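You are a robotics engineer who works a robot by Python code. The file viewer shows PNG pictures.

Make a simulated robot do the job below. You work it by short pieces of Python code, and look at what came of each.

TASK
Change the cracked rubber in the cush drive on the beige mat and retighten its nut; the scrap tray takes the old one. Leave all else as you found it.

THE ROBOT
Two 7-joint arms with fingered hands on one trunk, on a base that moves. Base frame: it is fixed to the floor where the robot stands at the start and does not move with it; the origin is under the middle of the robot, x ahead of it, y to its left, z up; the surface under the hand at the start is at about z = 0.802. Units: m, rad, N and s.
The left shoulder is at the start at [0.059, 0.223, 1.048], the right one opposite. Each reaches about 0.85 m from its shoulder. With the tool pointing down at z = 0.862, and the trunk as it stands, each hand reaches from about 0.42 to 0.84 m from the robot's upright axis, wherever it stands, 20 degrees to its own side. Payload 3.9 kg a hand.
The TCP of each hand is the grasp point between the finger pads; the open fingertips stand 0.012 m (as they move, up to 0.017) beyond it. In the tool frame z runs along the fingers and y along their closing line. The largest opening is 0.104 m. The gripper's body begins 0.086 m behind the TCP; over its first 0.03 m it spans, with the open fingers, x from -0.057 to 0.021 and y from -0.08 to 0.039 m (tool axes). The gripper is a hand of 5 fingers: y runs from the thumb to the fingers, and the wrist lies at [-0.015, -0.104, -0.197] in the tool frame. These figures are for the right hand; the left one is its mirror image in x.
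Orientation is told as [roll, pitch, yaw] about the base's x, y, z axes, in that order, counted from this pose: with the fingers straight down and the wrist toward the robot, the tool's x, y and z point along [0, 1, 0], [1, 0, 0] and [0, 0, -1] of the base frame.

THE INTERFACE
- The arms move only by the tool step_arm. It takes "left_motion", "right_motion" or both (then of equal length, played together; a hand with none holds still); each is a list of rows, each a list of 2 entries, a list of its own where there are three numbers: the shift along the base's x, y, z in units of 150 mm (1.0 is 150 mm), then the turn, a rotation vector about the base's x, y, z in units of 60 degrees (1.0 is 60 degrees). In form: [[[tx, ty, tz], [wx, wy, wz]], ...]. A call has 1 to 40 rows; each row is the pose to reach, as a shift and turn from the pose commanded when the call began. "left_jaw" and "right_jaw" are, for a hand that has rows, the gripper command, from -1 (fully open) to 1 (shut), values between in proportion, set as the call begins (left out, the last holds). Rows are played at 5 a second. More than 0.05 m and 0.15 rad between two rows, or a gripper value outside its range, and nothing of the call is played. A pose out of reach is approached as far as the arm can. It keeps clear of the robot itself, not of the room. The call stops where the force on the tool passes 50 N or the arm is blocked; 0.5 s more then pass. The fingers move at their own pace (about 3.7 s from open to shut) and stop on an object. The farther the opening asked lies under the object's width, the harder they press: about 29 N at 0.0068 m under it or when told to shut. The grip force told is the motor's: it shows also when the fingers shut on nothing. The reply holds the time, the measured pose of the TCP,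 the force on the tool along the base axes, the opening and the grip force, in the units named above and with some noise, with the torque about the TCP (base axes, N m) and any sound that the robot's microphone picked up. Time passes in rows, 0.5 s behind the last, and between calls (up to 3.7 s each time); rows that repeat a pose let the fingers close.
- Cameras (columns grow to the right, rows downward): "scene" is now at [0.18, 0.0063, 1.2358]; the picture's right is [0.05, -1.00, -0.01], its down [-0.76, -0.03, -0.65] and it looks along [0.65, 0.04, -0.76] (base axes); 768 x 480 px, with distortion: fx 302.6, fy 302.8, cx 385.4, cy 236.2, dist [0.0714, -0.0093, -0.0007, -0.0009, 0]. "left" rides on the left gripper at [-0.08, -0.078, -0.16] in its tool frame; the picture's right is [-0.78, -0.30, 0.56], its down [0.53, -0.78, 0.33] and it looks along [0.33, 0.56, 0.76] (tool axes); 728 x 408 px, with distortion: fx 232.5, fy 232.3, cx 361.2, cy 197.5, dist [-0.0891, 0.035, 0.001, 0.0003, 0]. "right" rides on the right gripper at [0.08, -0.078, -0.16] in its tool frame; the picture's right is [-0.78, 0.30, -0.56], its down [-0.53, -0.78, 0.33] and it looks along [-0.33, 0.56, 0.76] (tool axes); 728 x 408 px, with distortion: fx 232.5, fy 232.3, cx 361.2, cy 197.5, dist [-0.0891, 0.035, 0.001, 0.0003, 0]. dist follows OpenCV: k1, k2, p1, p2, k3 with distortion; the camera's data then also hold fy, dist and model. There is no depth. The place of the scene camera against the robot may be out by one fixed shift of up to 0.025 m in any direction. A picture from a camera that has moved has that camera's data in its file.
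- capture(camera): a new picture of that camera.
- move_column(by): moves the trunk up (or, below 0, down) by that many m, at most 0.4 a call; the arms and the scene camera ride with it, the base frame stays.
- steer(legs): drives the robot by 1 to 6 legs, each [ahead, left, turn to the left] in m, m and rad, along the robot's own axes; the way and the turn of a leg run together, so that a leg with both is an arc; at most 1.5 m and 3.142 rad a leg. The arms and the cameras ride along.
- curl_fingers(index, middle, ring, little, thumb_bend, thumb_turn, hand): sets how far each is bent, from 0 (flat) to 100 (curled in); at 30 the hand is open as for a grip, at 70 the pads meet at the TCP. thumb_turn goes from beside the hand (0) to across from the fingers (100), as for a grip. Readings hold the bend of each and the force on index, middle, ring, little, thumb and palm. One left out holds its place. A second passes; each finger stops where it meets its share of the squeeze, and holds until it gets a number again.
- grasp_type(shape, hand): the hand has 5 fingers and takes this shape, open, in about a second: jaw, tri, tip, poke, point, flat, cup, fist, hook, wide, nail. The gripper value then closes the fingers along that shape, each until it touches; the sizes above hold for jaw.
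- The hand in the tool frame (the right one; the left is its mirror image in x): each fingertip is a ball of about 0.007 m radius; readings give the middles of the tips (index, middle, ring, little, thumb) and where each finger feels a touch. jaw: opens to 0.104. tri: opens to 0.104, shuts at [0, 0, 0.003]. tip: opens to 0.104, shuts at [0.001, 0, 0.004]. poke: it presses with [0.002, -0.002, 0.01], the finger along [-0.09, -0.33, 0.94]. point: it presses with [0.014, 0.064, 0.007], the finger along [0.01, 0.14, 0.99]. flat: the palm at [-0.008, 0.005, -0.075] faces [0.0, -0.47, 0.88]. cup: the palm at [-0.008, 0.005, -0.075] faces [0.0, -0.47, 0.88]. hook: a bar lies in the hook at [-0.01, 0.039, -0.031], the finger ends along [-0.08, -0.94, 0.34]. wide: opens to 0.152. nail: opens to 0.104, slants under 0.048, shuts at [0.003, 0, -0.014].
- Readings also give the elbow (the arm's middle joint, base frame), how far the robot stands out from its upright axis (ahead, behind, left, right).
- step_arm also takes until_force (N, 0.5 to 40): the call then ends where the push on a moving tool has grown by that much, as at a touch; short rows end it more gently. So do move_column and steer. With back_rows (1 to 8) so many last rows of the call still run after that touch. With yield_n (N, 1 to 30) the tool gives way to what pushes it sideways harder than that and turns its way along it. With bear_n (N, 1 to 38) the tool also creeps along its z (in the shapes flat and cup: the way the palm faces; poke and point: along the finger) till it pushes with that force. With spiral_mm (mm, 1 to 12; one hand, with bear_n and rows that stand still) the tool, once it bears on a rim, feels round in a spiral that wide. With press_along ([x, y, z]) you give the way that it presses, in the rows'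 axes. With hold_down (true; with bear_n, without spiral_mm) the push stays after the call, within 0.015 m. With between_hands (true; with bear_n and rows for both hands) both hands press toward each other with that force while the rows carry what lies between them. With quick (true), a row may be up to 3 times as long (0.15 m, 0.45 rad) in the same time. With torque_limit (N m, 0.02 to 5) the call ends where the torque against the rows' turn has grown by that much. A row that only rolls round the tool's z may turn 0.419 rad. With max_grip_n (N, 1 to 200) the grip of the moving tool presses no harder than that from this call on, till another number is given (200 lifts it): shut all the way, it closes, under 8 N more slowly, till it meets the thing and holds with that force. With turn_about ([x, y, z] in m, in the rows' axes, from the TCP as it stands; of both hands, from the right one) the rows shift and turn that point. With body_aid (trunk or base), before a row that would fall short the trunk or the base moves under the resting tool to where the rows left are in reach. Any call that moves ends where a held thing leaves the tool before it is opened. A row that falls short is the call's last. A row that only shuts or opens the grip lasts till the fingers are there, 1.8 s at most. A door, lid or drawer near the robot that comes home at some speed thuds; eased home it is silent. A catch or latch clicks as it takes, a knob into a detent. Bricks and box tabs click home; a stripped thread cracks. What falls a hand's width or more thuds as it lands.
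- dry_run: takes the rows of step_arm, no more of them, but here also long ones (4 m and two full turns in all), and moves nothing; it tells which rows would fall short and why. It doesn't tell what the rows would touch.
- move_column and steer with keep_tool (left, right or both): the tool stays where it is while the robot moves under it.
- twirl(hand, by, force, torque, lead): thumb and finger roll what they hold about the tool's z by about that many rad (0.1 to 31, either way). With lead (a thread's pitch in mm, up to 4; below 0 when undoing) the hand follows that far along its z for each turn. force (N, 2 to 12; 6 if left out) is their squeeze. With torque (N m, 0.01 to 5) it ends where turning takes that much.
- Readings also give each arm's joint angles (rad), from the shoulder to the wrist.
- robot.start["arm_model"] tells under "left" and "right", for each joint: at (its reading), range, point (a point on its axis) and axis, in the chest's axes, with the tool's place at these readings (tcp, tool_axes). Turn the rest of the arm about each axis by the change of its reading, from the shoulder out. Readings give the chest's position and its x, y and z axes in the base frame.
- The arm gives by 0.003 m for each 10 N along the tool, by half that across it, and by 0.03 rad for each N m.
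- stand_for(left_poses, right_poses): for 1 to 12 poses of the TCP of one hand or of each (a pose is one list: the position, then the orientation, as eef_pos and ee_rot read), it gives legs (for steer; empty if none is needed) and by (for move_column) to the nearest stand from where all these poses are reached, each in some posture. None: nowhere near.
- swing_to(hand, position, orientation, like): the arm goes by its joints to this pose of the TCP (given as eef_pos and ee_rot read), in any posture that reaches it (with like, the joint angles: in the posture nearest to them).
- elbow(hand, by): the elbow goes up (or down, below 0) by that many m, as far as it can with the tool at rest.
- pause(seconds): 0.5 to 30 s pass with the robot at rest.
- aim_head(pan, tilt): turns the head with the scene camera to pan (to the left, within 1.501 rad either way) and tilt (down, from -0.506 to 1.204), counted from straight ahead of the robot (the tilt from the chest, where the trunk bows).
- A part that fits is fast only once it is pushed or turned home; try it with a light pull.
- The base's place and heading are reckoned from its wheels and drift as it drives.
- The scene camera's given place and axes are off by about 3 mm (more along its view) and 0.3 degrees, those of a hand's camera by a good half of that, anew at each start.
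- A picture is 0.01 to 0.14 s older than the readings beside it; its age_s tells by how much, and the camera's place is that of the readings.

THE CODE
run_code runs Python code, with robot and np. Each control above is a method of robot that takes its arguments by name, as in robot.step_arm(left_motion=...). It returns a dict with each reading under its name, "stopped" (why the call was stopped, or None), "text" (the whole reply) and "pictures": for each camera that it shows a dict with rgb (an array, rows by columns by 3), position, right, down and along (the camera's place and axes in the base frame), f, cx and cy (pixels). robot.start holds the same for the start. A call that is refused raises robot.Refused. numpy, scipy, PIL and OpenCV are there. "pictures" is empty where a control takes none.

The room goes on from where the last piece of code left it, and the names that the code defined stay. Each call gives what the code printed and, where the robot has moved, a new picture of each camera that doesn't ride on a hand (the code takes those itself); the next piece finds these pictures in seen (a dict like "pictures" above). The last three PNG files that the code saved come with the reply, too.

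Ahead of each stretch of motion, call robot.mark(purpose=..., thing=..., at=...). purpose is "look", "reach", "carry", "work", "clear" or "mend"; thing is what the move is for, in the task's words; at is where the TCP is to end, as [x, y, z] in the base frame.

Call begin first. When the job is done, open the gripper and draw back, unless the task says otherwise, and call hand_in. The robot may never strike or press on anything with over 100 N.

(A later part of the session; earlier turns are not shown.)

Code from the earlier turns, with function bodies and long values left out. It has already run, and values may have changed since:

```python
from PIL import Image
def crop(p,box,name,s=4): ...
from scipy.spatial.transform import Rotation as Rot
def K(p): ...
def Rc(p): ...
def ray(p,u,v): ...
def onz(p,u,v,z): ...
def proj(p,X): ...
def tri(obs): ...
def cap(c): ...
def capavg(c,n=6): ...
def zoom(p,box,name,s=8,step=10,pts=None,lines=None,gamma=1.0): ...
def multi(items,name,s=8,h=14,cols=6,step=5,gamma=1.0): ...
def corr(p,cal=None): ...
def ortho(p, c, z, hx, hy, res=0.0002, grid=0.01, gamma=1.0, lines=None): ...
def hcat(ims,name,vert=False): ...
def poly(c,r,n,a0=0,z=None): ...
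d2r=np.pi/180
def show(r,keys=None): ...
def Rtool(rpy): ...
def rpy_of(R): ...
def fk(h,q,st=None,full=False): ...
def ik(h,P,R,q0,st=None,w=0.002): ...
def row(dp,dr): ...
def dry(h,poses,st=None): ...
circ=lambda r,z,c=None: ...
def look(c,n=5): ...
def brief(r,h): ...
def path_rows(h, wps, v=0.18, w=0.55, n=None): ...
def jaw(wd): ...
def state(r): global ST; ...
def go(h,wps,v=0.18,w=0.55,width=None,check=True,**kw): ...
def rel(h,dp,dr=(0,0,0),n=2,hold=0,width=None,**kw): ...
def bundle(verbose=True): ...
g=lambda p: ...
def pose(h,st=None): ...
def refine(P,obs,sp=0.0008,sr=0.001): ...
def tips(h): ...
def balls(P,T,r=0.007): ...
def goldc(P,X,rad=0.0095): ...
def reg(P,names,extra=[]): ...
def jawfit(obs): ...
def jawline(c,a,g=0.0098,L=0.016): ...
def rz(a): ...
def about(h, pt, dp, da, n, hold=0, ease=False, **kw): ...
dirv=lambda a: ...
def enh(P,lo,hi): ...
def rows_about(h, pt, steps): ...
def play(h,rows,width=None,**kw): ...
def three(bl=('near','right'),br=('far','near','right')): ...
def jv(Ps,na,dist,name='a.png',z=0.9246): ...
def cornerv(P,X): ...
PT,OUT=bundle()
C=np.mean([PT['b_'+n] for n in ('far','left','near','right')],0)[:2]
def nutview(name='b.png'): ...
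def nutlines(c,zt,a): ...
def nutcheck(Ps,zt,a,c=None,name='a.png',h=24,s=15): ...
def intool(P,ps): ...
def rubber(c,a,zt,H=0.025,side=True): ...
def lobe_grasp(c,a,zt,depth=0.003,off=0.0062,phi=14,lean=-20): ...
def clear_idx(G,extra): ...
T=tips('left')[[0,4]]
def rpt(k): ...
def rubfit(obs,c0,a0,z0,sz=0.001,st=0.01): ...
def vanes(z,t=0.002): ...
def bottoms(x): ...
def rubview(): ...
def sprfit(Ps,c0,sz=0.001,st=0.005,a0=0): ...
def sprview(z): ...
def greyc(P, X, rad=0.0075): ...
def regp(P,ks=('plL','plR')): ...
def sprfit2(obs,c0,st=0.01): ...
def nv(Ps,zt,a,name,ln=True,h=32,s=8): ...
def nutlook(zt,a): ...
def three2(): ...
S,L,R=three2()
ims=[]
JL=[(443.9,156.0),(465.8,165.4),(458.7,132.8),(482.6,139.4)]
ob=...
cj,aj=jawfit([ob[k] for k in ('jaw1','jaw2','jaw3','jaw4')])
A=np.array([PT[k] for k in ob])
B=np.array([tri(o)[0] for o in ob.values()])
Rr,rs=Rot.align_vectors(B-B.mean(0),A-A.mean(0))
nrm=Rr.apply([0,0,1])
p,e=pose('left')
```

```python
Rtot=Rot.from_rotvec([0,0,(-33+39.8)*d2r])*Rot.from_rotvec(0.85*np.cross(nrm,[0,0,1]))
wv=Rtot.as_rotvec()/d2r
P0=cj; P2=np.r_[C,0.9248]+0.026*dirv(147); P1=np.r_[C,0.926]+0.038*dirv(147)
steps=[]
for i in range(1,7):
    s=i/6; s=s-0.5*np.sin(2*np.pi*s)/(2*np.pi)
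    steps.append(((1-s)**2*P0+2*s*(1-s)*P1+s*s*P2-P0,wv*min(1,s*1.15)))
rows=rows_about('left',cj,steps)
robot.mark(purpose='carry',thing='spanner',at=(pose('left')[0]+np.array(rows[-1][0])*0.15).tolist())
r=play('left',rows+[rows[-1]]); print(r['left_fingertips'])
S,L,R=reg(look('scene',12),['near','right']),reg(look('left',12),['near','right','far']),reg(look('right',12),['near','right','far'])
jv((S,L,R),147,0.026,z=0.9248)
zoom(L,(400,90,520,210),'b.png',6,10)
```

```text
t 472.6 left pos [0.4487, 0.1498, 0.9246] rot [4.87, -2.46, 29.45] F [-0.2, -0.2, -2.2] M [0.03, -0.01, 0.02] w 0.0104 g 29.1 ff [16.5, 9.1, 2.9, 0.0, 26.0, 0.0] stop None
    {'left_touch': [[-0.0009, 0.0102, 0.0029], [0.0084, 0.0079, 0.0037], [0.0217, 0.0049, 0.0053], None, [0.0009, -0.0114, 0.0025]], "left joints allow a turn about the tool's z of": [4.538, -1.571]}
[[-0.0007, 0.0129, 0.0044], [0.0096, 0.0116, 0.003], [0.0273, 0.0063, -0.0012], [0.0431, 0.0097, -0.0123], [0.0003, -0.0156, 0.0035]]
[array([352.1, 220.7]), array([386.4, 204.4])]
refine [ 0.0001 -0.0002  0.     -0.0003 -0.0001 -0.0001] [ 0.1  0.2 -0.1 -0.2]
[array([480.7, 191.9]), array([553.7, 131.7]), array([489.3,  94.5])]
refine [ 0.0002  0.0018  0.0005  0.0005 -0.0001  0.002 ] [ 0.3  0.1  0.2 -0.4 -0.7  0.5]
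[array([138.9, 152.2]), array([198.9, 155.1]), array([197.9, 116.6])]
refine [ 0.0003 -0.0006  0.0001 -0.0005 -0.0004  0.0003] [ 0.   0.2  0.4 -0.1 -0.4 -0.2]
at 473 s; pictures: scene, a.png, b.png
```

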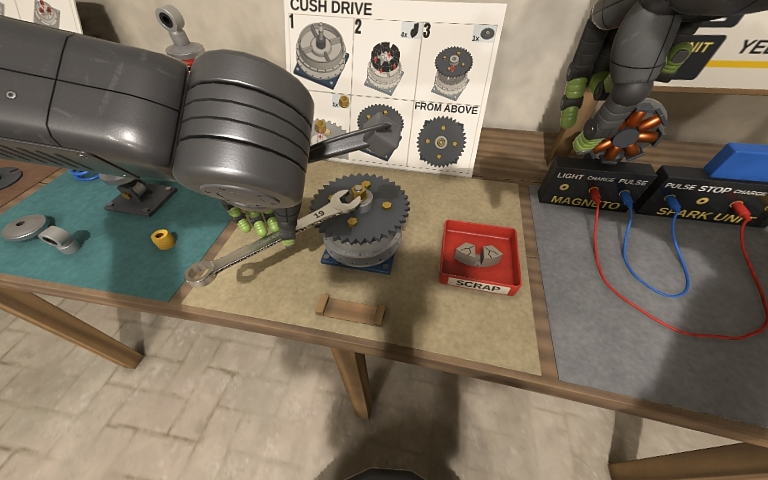

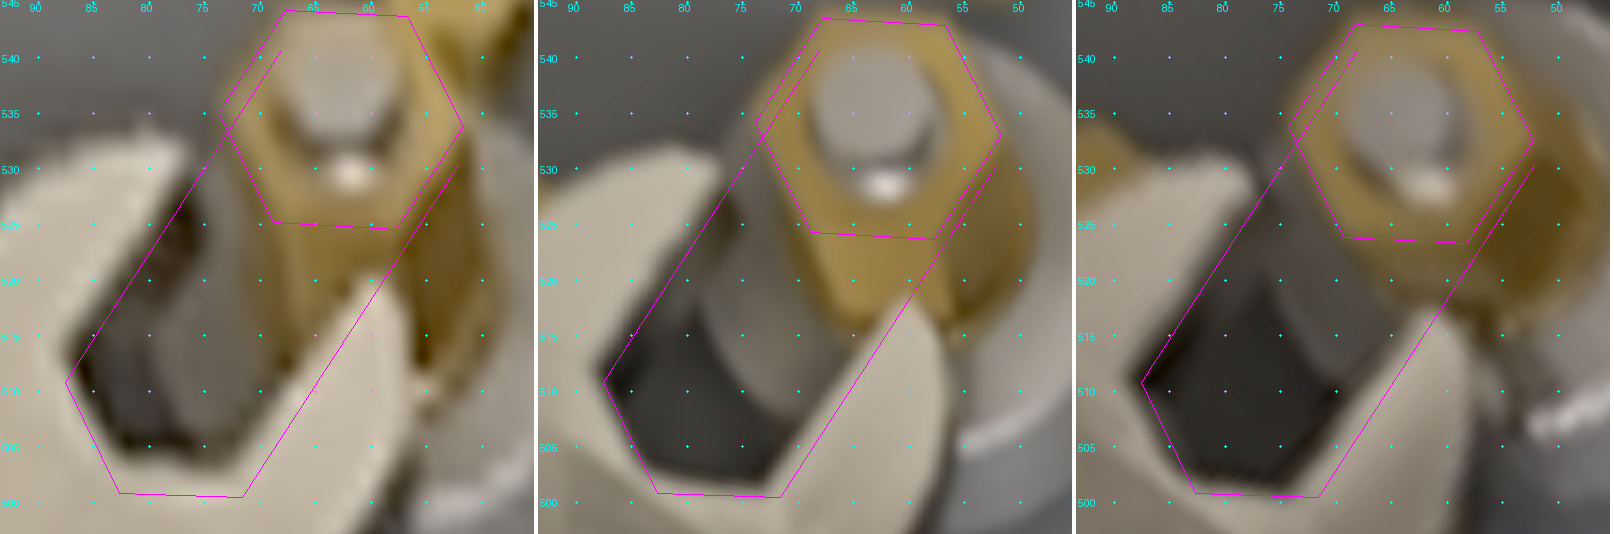

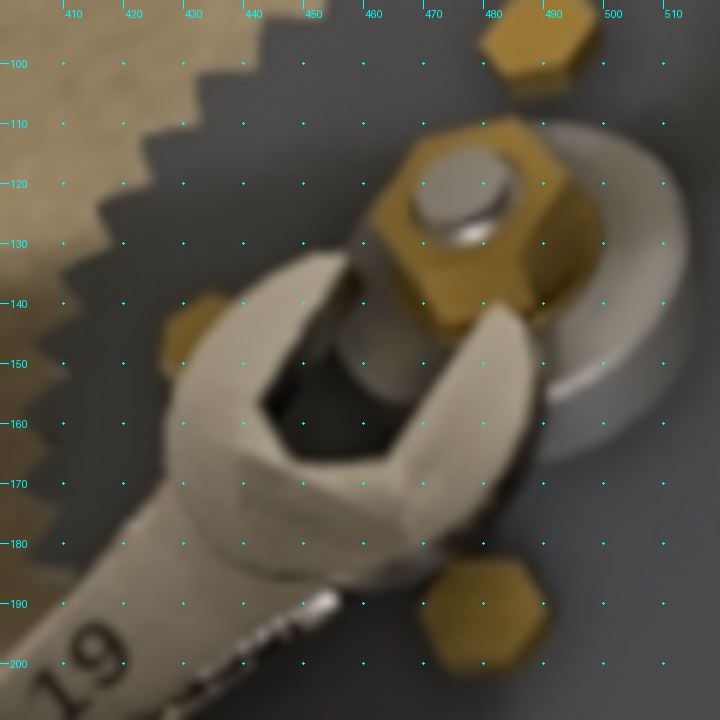

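```python
ims=[]
cj=np.r_[C,0.926]+0.024*dirv(147)
for P,h in ((S,20),(L,30),(R,32)):
    u,v=proj(P,cj)[0]; ims.append(zoom(P,(u-h,v-h,u+h,v+h),'/tmp/1.jpg',int(324/h),5,gamma=0.8))
hcat(ims,'a.png')
jv((S,L,R),147,0.026,z=0.9268,name='b.png')
```

```text
at 473 s; pictures: a.png, b.png
```

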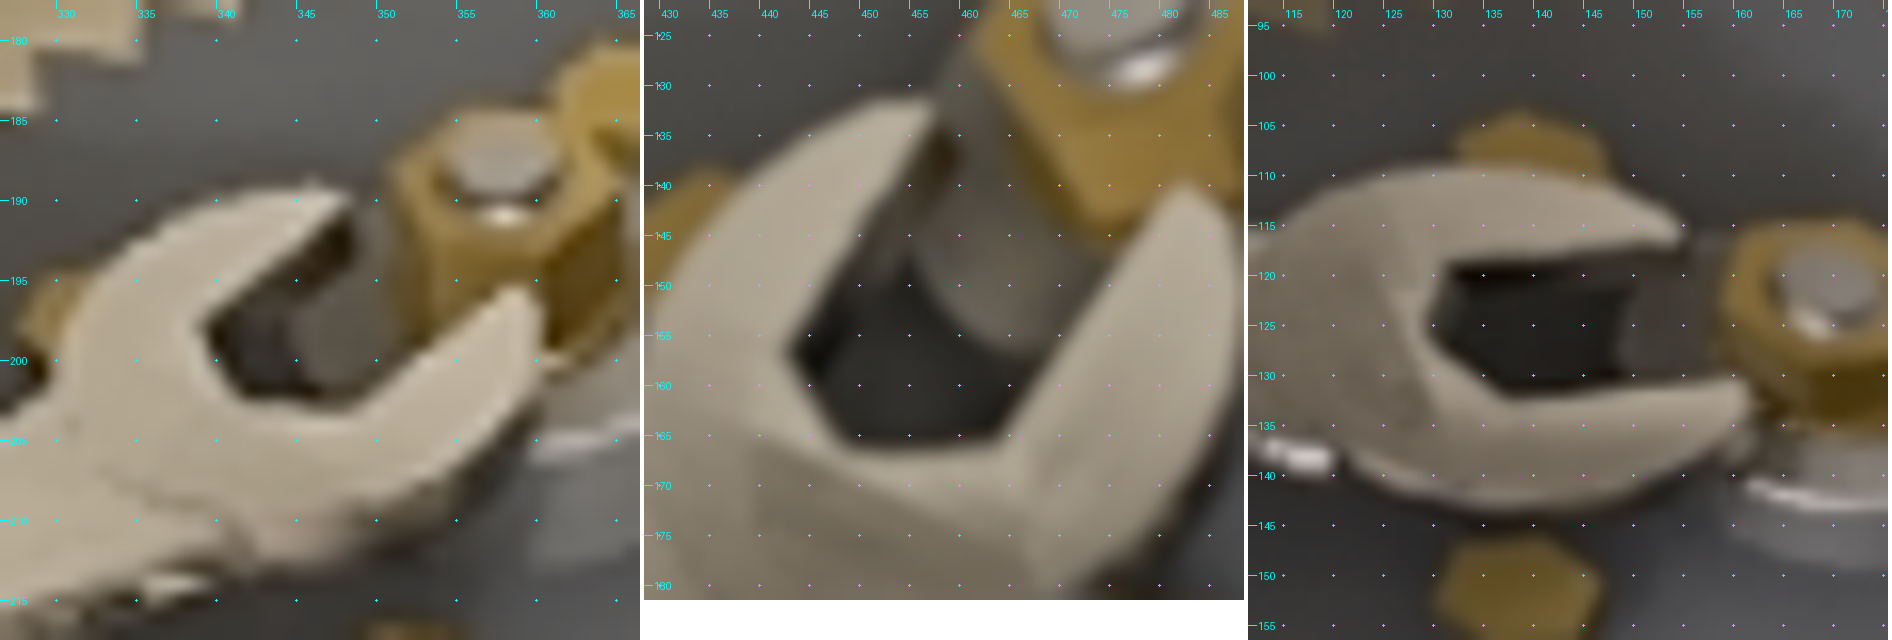

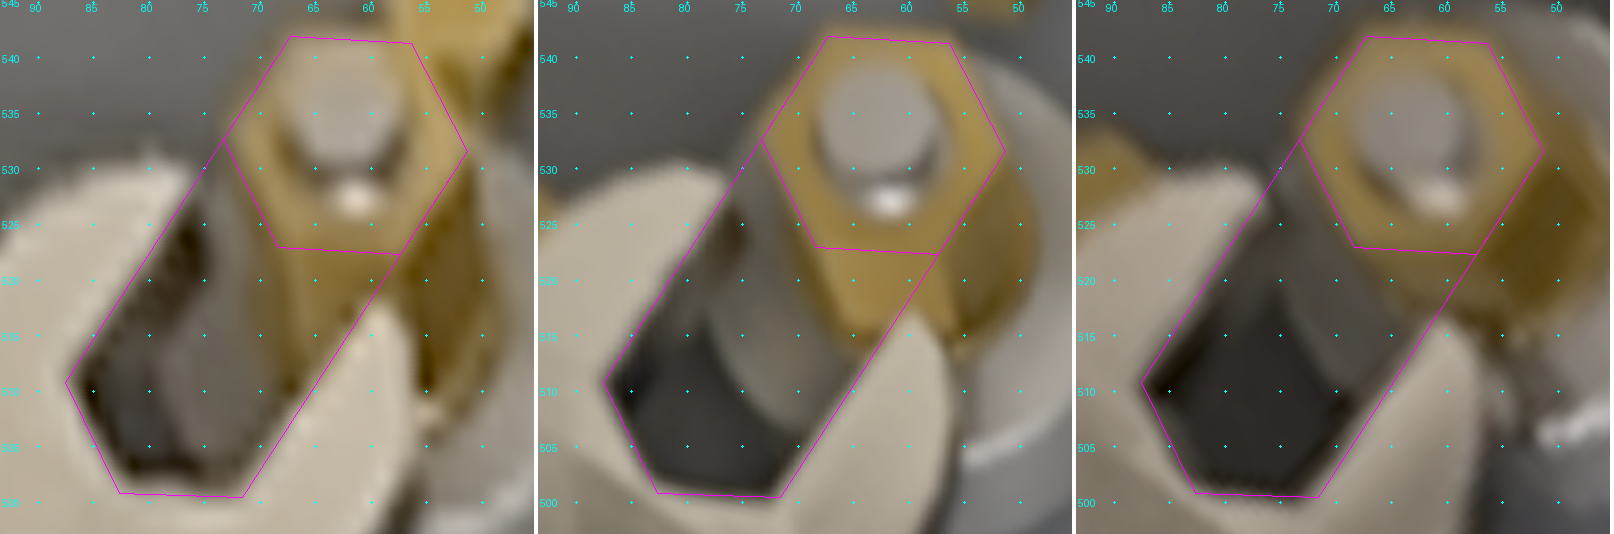

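```python
hd=dirv(-33)
robot.mark(purpose='work',thing='nut',at=(pose('left')[0]+0.026*hd+[0,0,-0.002]).tolist())
rows=[row(0.002*hd+[0,0,-0.001],[0,0,0]),row(0.004*hd+[0,0,-0.002],[0,0,0])]
p0=pose('left')[0]
r=play('left',rows+[rows[-1]]*14,bear_n=4,press_along=hd.tolist()); print(r['left_fingertips'],(pose('left')[0]-p0)@hd)
S,L,R=reg(look('scene',12),['near','right']),reg(look('left',12),['near','right']),reg(look('right',12),['near','right','far'])
jv((S,L,R),147,0.004,z=0.9248)
zoom(L,(400,90,520,210),'b.png',6,10)
```

```text
t 476.0 left pos [0.4536, 0.1488, 0.9227] rot [4.81, -2.29, 29.91] F [-1.2, 4.4, -2.1] M [0.03, 0.02, 0.23] w 0.0094 g 29.1 ff [18.7, 7.6, 0.1, 0.1, 24.5, 0.0] stop None
    {'left_mean force': [-1.61, 3.57, -1.88], 'left_touch': [[-0.007, 0.0106, 0.0031], [0.01, 0.0079, 0.0065], None, None, [0.0016, -0.0111, 0.0032]], 'right_mean force': [0.21, -0.03, -0.07], "left joints allow a turn about the tool's z of": [4.538, -1.571]}
[[-0.0058, 0.0137, 0.0052], [0.0118, 0.0113, 0.0025], [0.0259, 0.0049, -0.0019], [0.0431, 0.0097, -0.0123], [0.0022, -0.0148, 0.0032]] 0.0051532923007690185
[array([352.4, 220.7]), array([386.8, 204.4])]
refine [ 0.0001 -0.0003 -0.     -0.0003 -0.0001 -0.0001] [ 0.2  0.2 -0.2 -0.2]
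[array([477.2, 199.6]), array([552.7, 139.3])]
refine [ 0.0008  0.0006  0.0006 -0.     -0.0006  0.0008] [ 0.3  0.4 -0.3 -0.4]
[array([139.3, 152.5]), array([199.5, 155.4]), array([198.5, 117.1])]
refine [ 0.0013 -0.0013 -0.0004 -0.0011 -0.0009  0.0001] [ 0.4  0.2  0.3 -0.2 -0.6 -0.1]
at 476 s; pictures: scene, a.png, b.png
```

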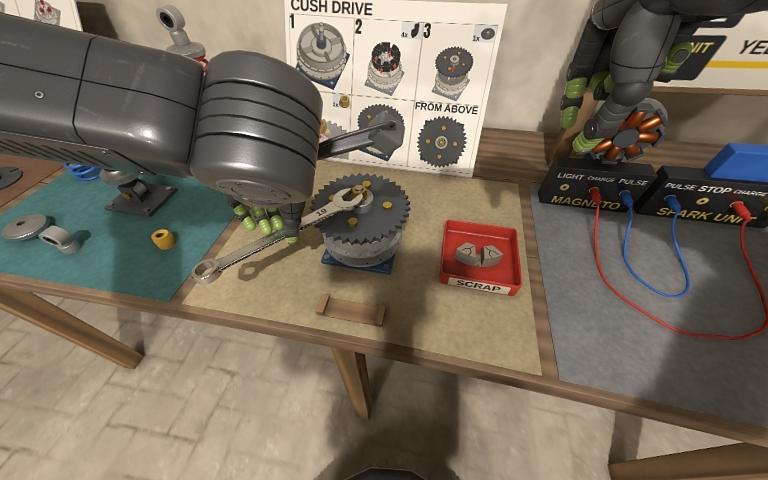

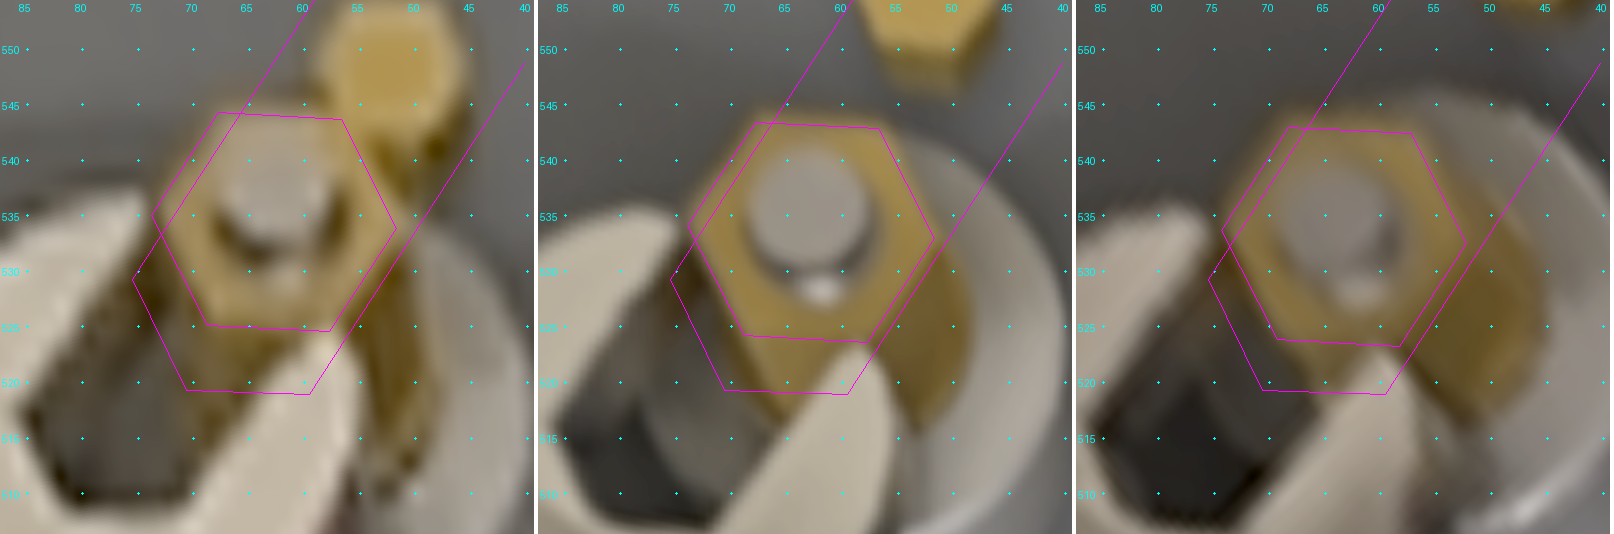

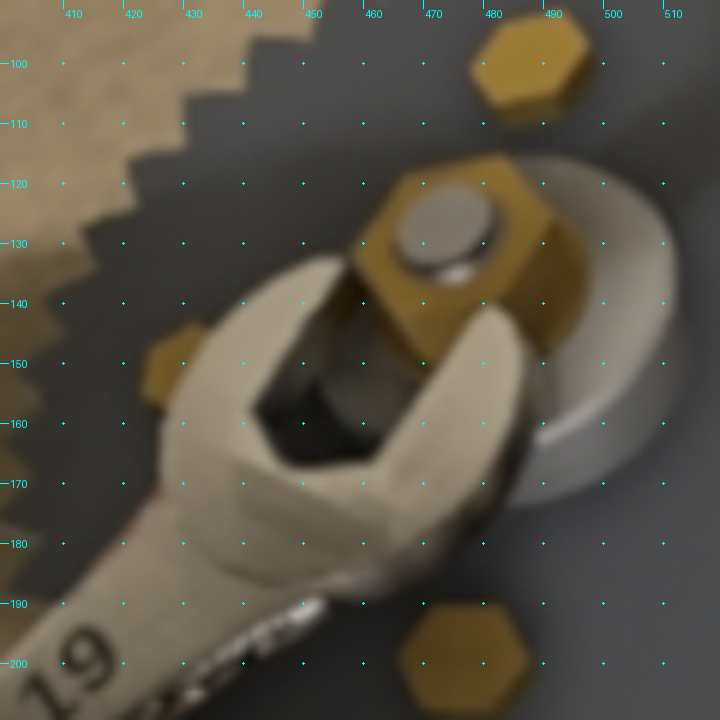

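```python
nr=dirv(-123)
robot.mark(purpose='work',thing='nut',at=(pose('left')[0]+0.021*hd+0.003*nr).tolist())
rows=[row(-0.001*hd+0.0015*nr+[0,0,-0.0003],[0,0,0]),row(-0.001*hd+0.003*nr+[0,0,-0.0005],[0,0,0])]
p0=pose('left')[0]
r=play('left',rows+[rows[-1]]*13,bear_n=3.5,press_along=hd.tolist()); print(r['left_fingertips'],(pose('left')[0]-p0)@hd,(pose('left')[0]-p0)@nr)
S,L,R=reg(look('scene',12),['near','right']),reg(look('left',12),['near','right']),reg(look('right',12),['near','right','far'])
jv((S,L,R),147,0.004,z=0.9248)
zoom(L,(400,90,520,210),'b.png',6,10)
```

```text
t 477.6 left pos [0.4525, 0.142, 0.9222] rot [4.7, -2.46, 29.34] F [-0.3, -0.1, 0.2] M [-0.01, 0.02, -0.01] w 0.0002 g 15.3 ff [0.0, 0.0, 0.1, 0.1, 0.1, 0.0] stop stopped in row 6 (left hand): the held thing left the tool; the commanded pose is now the measured one
    {'left_mean force': [-0.85, 1.73, -1.06], 'right_mean force': [-0.07, 0.05, 0.09], "left joints allow a turn about the tool's z of": [4.538, -1.571], 'stopped in row 6 (left hand)': 'the held thing left the tool; the commanded pose is now the measured one'}
[[-0.0062, 0.006, 0.0041], [0.0102, 0.0061, 0.0043], [0.0262, 0.0041, 0.0003], [0.0429, 0.0059, -0.0117], [-0.0003, -0.0061, 0.0032]] 0.002291955308511682 0.004833925051604396
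[array([351.8, 220.7]), array([386.3, 204.4])]
refine [ 0.0001 -0.0003 -0.0001 -0.0003 -0.0001 -0.0001] [ 0.2  0.2 -0.2 -0.2]
[array([470.1, 197.3]), array([542.4, 138.6])]
refine [-0.0003  0.0001 -0.     -0.0004 -0.0002  0.0011] [ 0.5  0.6 -0.4 -0.5]
[array([138.7, 151.6]), array([198.8, 155. ]), array([197.9, 116.5])]
refine [ 0.0005 -0.0017 -0.0004 -0.0015 -0.0005  0.0003] [ 0.2  0.6  0.5 -0.3 -0.5 -0.3]
at 478 s; pictures: scene, a.png, b.png
```

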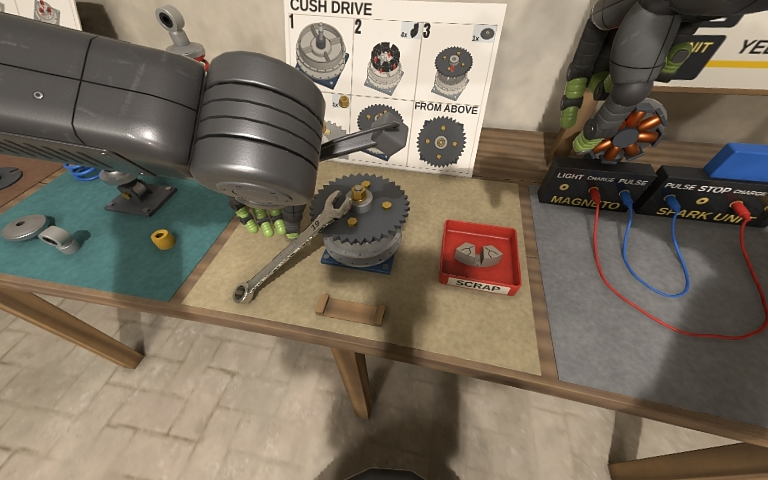

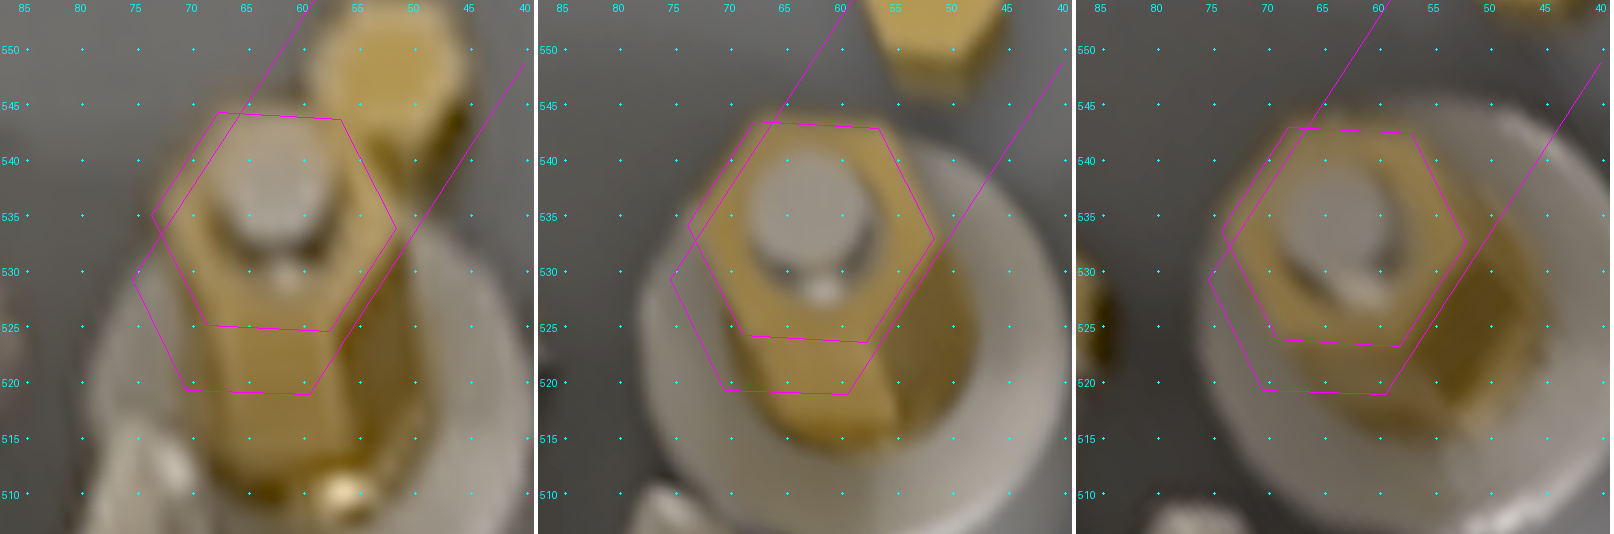

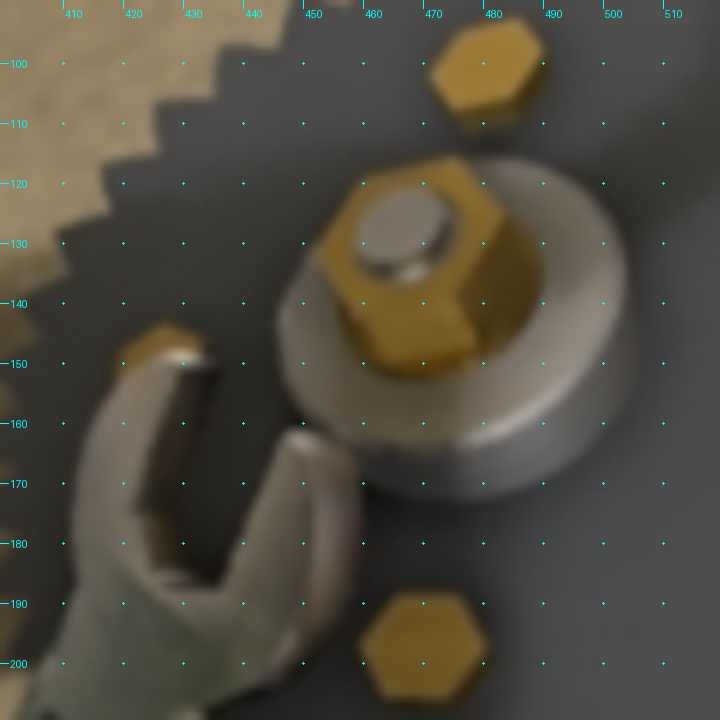

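```python
S,L,R=look('scene',12),look('left',12),look('right',12)
zoom(S,(180,150,460,340),'s.png',5,20); Image.fromarray(L['rgb']).resize((1456,816),Image.BICUBIC).save('l.png'); zoom(R,(0,40,300,300),'r.png',4,20)
```

```text
at 478 s; pictures: s.png, l.png, r.png
```

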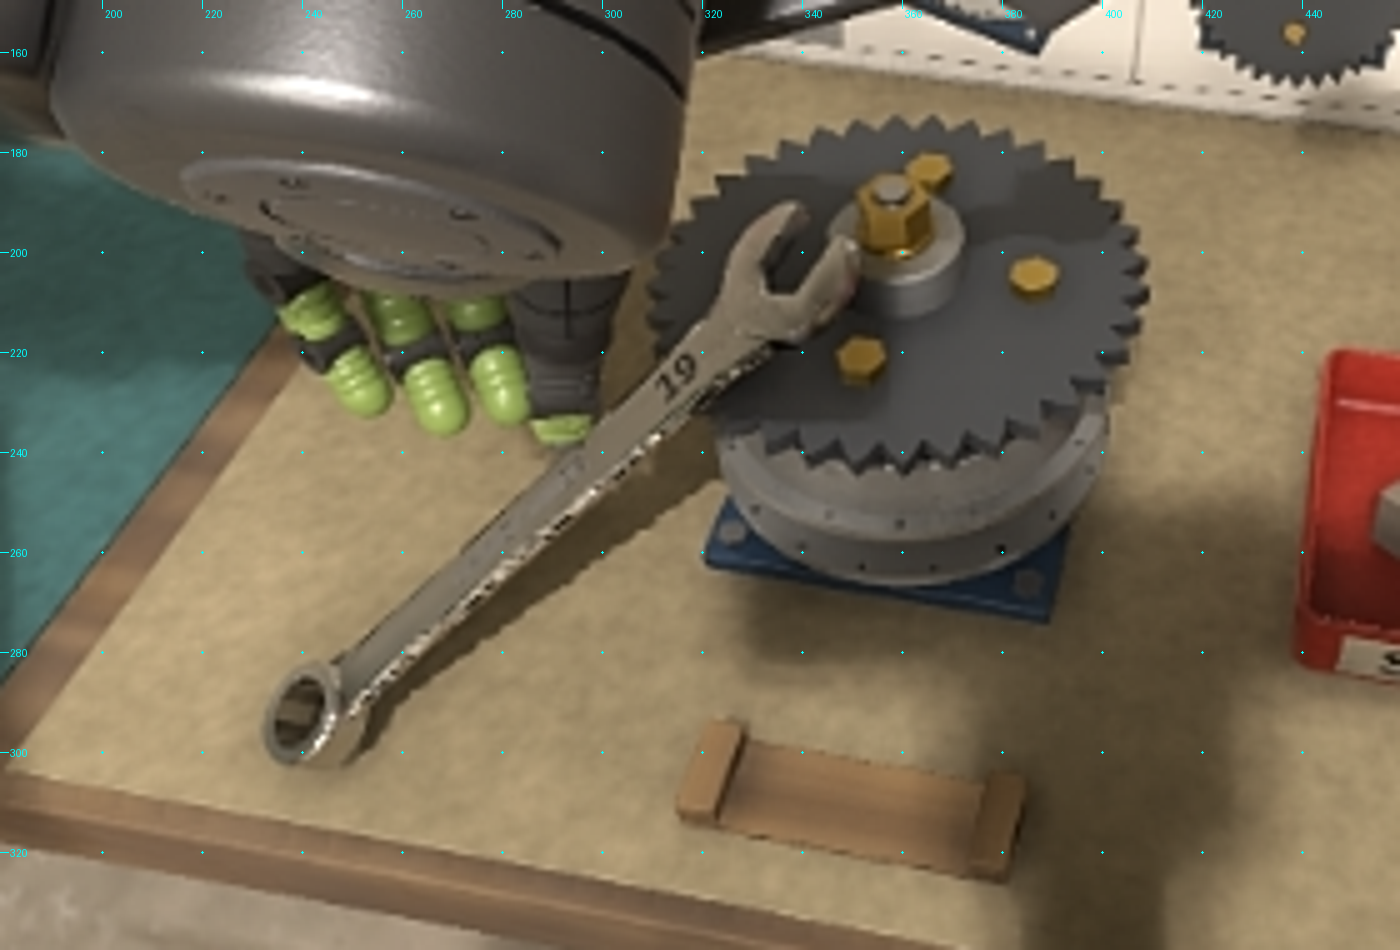

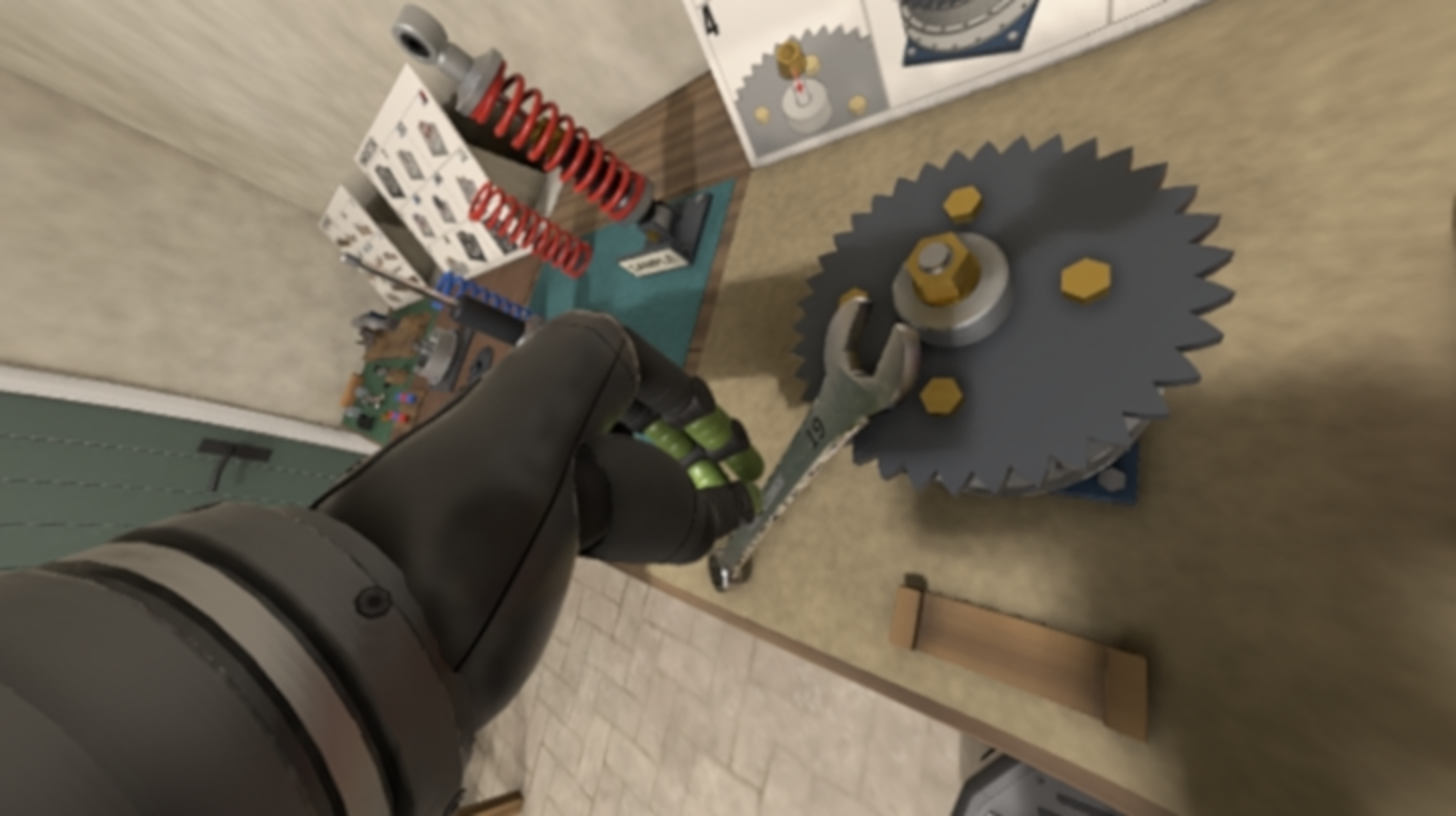

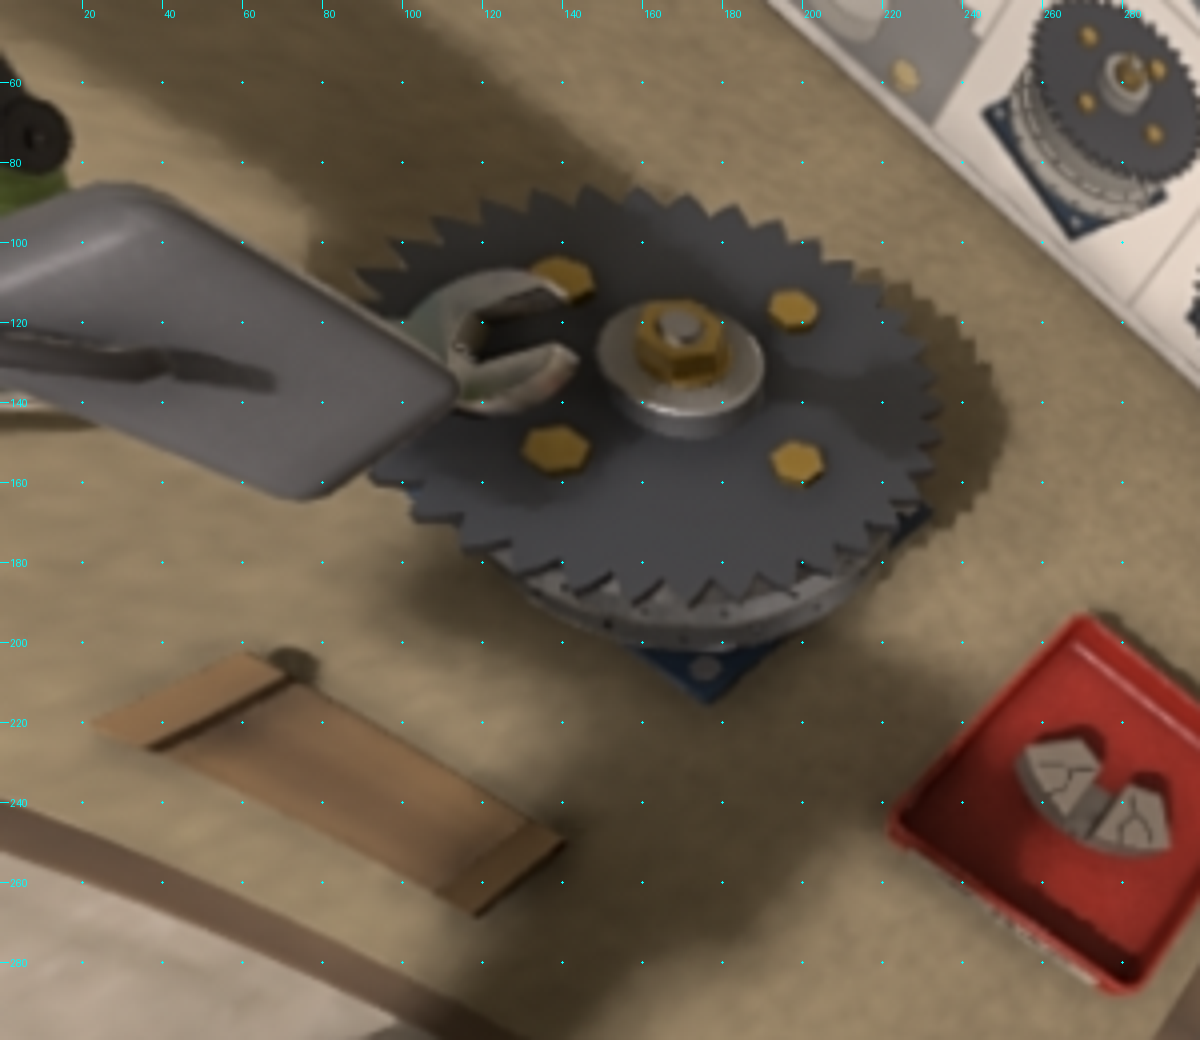

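```python
S=reg(S,['near','right']);L=reg(L,['near','right','far']);R=reg(R,['near','right','far'])
ims=[]
for P,h,(u,v) in ((S,20,(338,203)),(L,30,(436,175)),(R,24,(126,124))):
    ims.append(zoom(P,(u-h,v-h,u+h,v+h),'/tmp/1.jpg',int(324/h),5,gamma=0.8))
hcat(ims,'a.png')
ims=[]
for P,h,(u,v) in ((S,16,(242,292)),(L,16,(365,284)),(S,16,(315,225)),(L,16,(407,216))):
    ims.append(zoom(P,(u-h,v-h,u+h,v+h),'/tmp/1.jpg',int(240/h),5,gamma=0.8))
hcat(ims,'b.png')
```

```text
[array([351.8, 220.7]), array([386.3, 204.4])]
refine [ 0.0001 -0.0003 -0.     -0.0003 -0.0001 -0.0001] [ 0.2  0.2 -0.2 -0.2]
[array([470.1, 197.3]), array([542.4, 138.6]), array([480.6, 100.2])]
refine [-0.0004  0.0001  0.0001 -0.0003 -0.0002  0.0024] [ 0.7  0.5 -0.  -0.6 -0.8  0.3]
[array([138.6, 151.6]), array([198.8, 155. ]), array([197.9, 116.5])]
refine [ 0.0005 -0.0017 -0.0004 -0.0015 -0.0005  0.0003] [ 0.2  0.6  0.5 -0.3 -0.5 -0.3]
at 478 s; pictures: a.png, b.png
```

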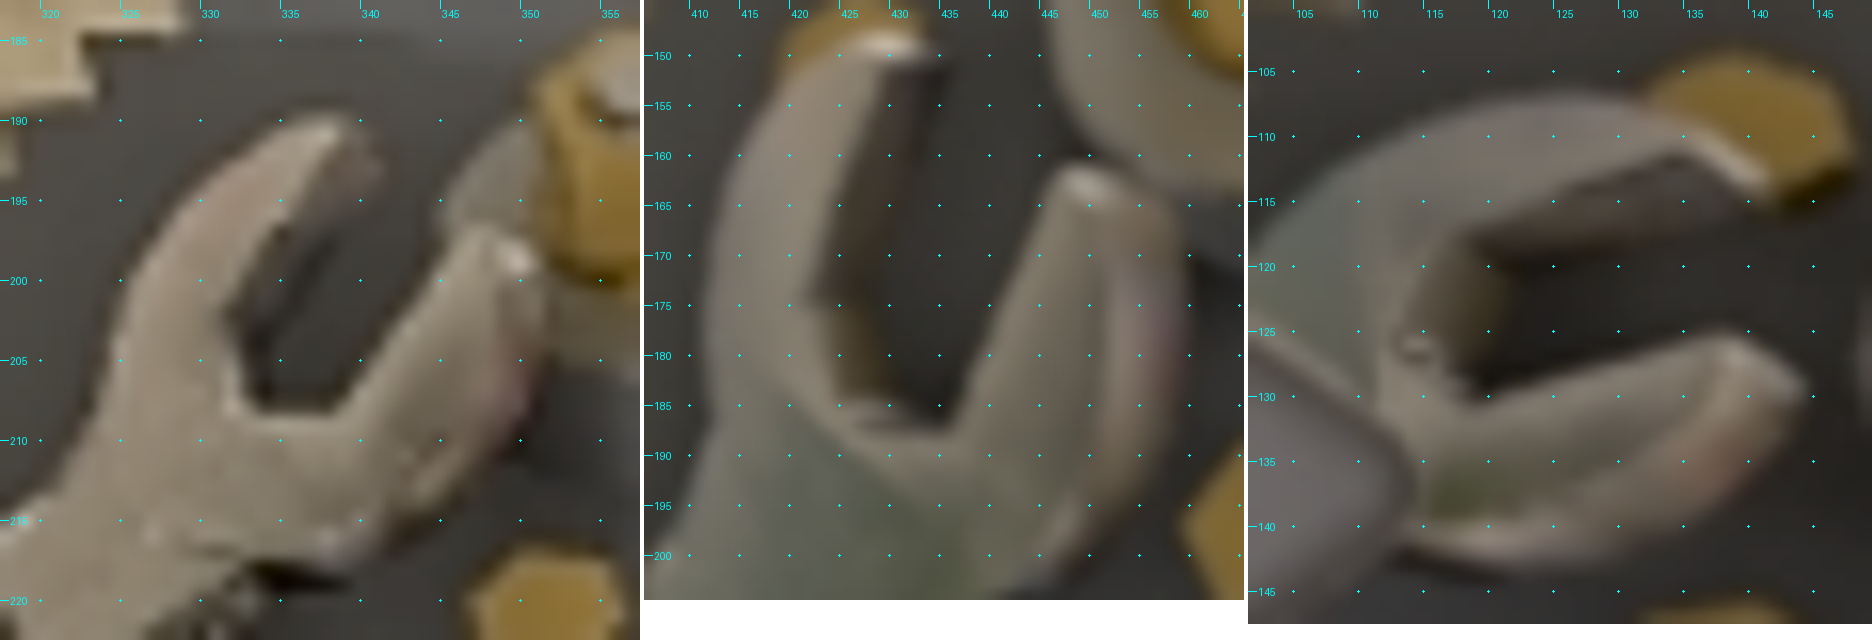

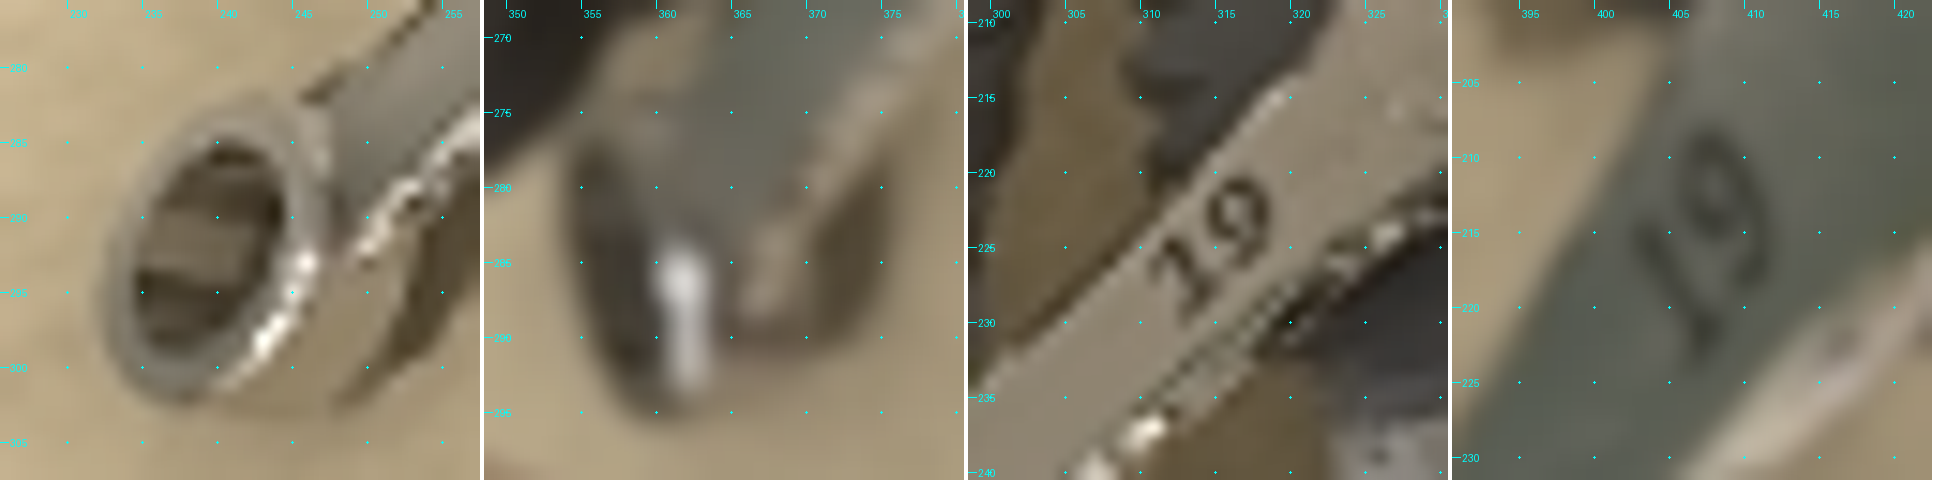

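```python
ob={'jaw1':[(S,331.2,202.0),(L,421.6,174.6),(R,117.3,117.3)],'jaw2':[(S,338.6,208.7),(L,436.6,188.0),(R,118.3,131.0)],'jaw3':[(S,339.0,190.6),(L,429.3,149.6),(R,135.8,110.8)],'jaw4':[(S,346.6,196.4),(L,446.8,161.5),(R,138.0,124.8)],'ring':[(S,239.4,291.9),(L,358.0,283.5)],'nine':[(S,316.0,222.6),(L,407.6,211.9)]}
A=np.array([PT[k] for k in ob]); B=np.array([tri(o)[0] for o in ob.values()]); print(B.round(4),[tri(o)[1] for o in ob.values()])
Rr,rs=Rot.align_vectors(B-B.mean(0),A-A.mean(0)); nrm=Rr.apply([0,0,1]); print(Rr.as_rotvec()/d2r,nrm,rs)
Tsp=lambda X:Rr.apply(np.array(X)-A.mean(0))+B.mean(0)
ax=Rr.apply(dirv(-98.7)); lat=Rr.apply(dirv(-8.7)); print('axis',ax,np.arctan2(ax[1],ax[0])/d2r,np.arcsin(ax[2])/d2r,'lat',lat)
mid=Tsp([0.3965,0.067,0.8153]); print('mid',mid)
Rh=Rr*Rot.from_euler('z',-8.7,degrees=True); print(Rh.as_euler('xyz',degrees=True))
ln=[[mid+s*0.07*ax+t*0.009*lat+0.0026*nrm for s,t in ((-1,-1),(1,-1),(1,1),(-1,1),(-1,-1))]]
hcat([zoom(S,(220,170,380,320),'/tmp/1.jpg',5,20,lines=ln,pts=np.array([mid])),zoom(L,(330,140,480,300),'/tmp/1.jpg',5,20,lines=ln,pts=np.array([mid]))],'a.png')
```

```text
[[0.5039 0.0974 0.9248]
 [0.4905 0.085  0.9255]
 [0.517  0.0869 0.9355]
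 [0.5036 0.0737 0.9369]
 [0.4135 0.2355 0.819 ]
 [0.4811 0.1186 0.9052]] [[array([0.1, 0.1]), array([ 0. , -0.4]), array([-0.3, -0. ])], [array([-0.2, -0.1]), array([-0., -0.]), array([0.2, 0.3])], [array([-0., -0.]), array([-0.1, -0. ]), array([0.1, 0.1])], [array([0.2, 0.1]), array([-0.4,  0.1]), array([ 0.1, -0.1])], [array([0.1, 0. ]), array([-0.1, -0. ])], [array([-0., -0.]), array([0.1, 0. ])]]
[-33.06525545 -10.6451527   39.14181704] [-0.34481042  0.44096602  0.82864633] 0.004028511672259788
axis [ 0.41991101 -0.7170663   0.55631885] -59.64693985391896 33.80160180581743 lat [0.83951207 0.53978225 0.06208545]
mid [0.45997314 0.1569301  0.86919751]
[-33.87577677  -3.55952336  32.73985829]
at 478 s; pictures: a.png
```

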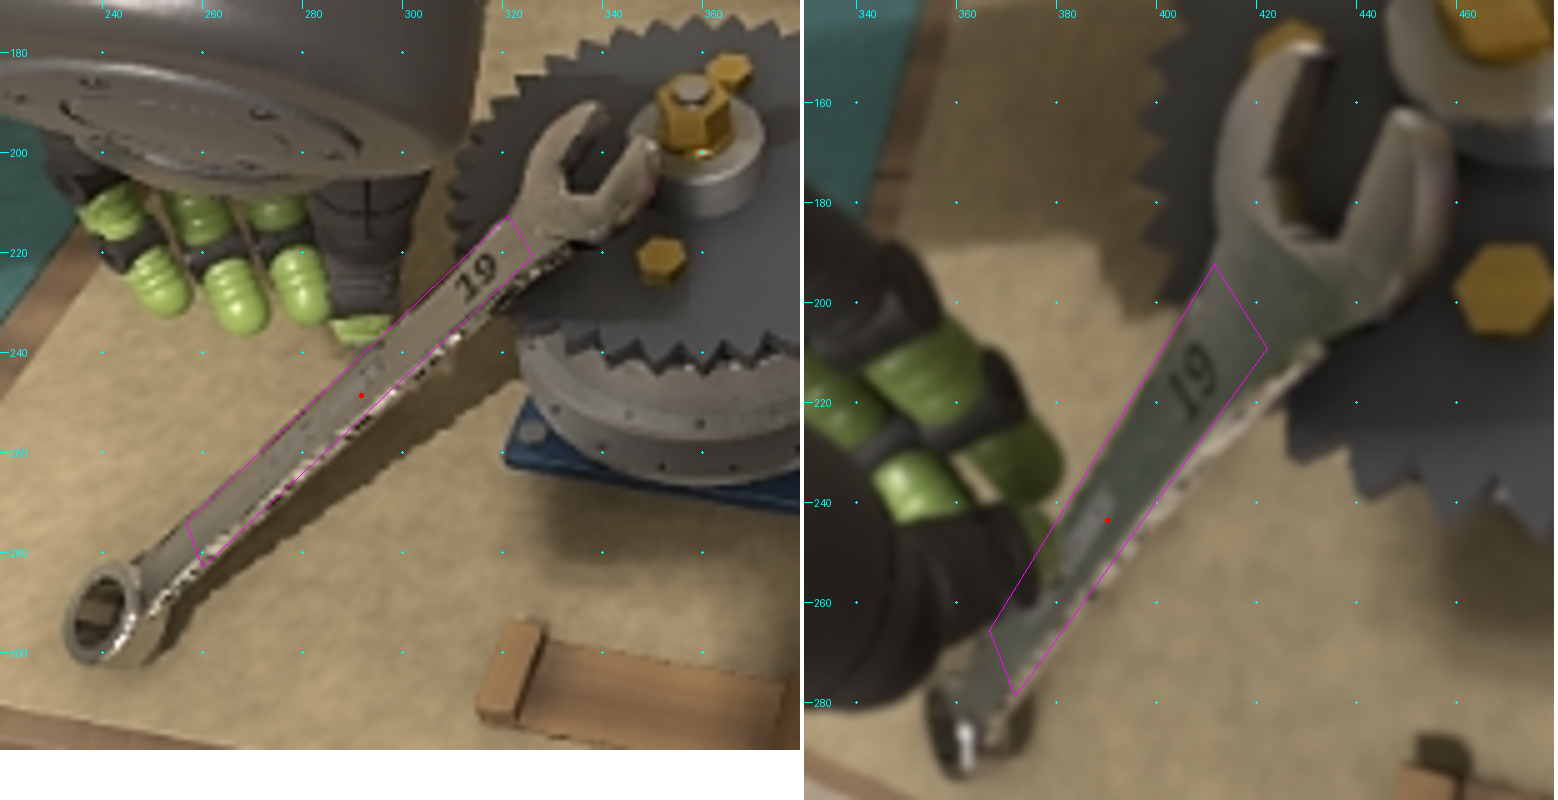

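```python
gp=mid+0.002*ax; eh=[-33.9,-3.0,32.4]
robot.mark(purpose='mend',thing='spanner',at=gp.tolist())
r=go('left',[[*(gp+0.045*nrm+0.004*ax),-24,-3,31.5],[*(gp+0.025*nrm),*eh],[*gp,*eh]],v=0.07,w=0.45,width=0.040)
print(r['left_fingertips'],r['left_joint angles'])
S,L=reg(look('scene',8),['near','right']),reg(look('left',8),['near','right'])
T=tips('left'); print(((T-mid)@np.array([ax,lat,nrm]).T).round(4))
hcat([zoom(S,(220,170,380,320),'/tmp/1.jpg',5,20,lines=ln,pts=T),zoom(L,(300,120,500,320),'/tmp/1.jpg',4,20,lines=ln,pts=T)],'a.png')
```

```text
left hand would fall short: row 8 (row 8: joint 4 at its end (1 is at the shoulder); short by 0.005 m and 0.035 rad; another posture of the arm reaches the last pose; with body_aid the robot looks for a place from which the rows are in reach)
left fingertips at the last pose, as now bent (base frame): [[0.47, 0.153, 0.871], [0.462, 0.165, 0.862], [0.453, 0.177, 0.856], [0.443, 0.195, 0.857], [0.457, 0.151, 0.868]]
Traceback (most recent call last):
  File "code110", line 3, in <module>
    r=go('left',[[*(gp+0.045*nrm+0.004*ax),-24,-3,31.5],[*(gp+0.025*nrm),*eh],[*gp,*eh]],v=0.07,w=0.45,width=0.040)
  File "code13", line 13, in go
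    if 'every row is in reach' not in d['text']: print(d['text']); raise RuntimeError('reach')
                                                                   ^^^^^^^^^^^^^^^^^^^^^^^^^^^
RuntimeError: reach
at 478 s; pictures: scene
```

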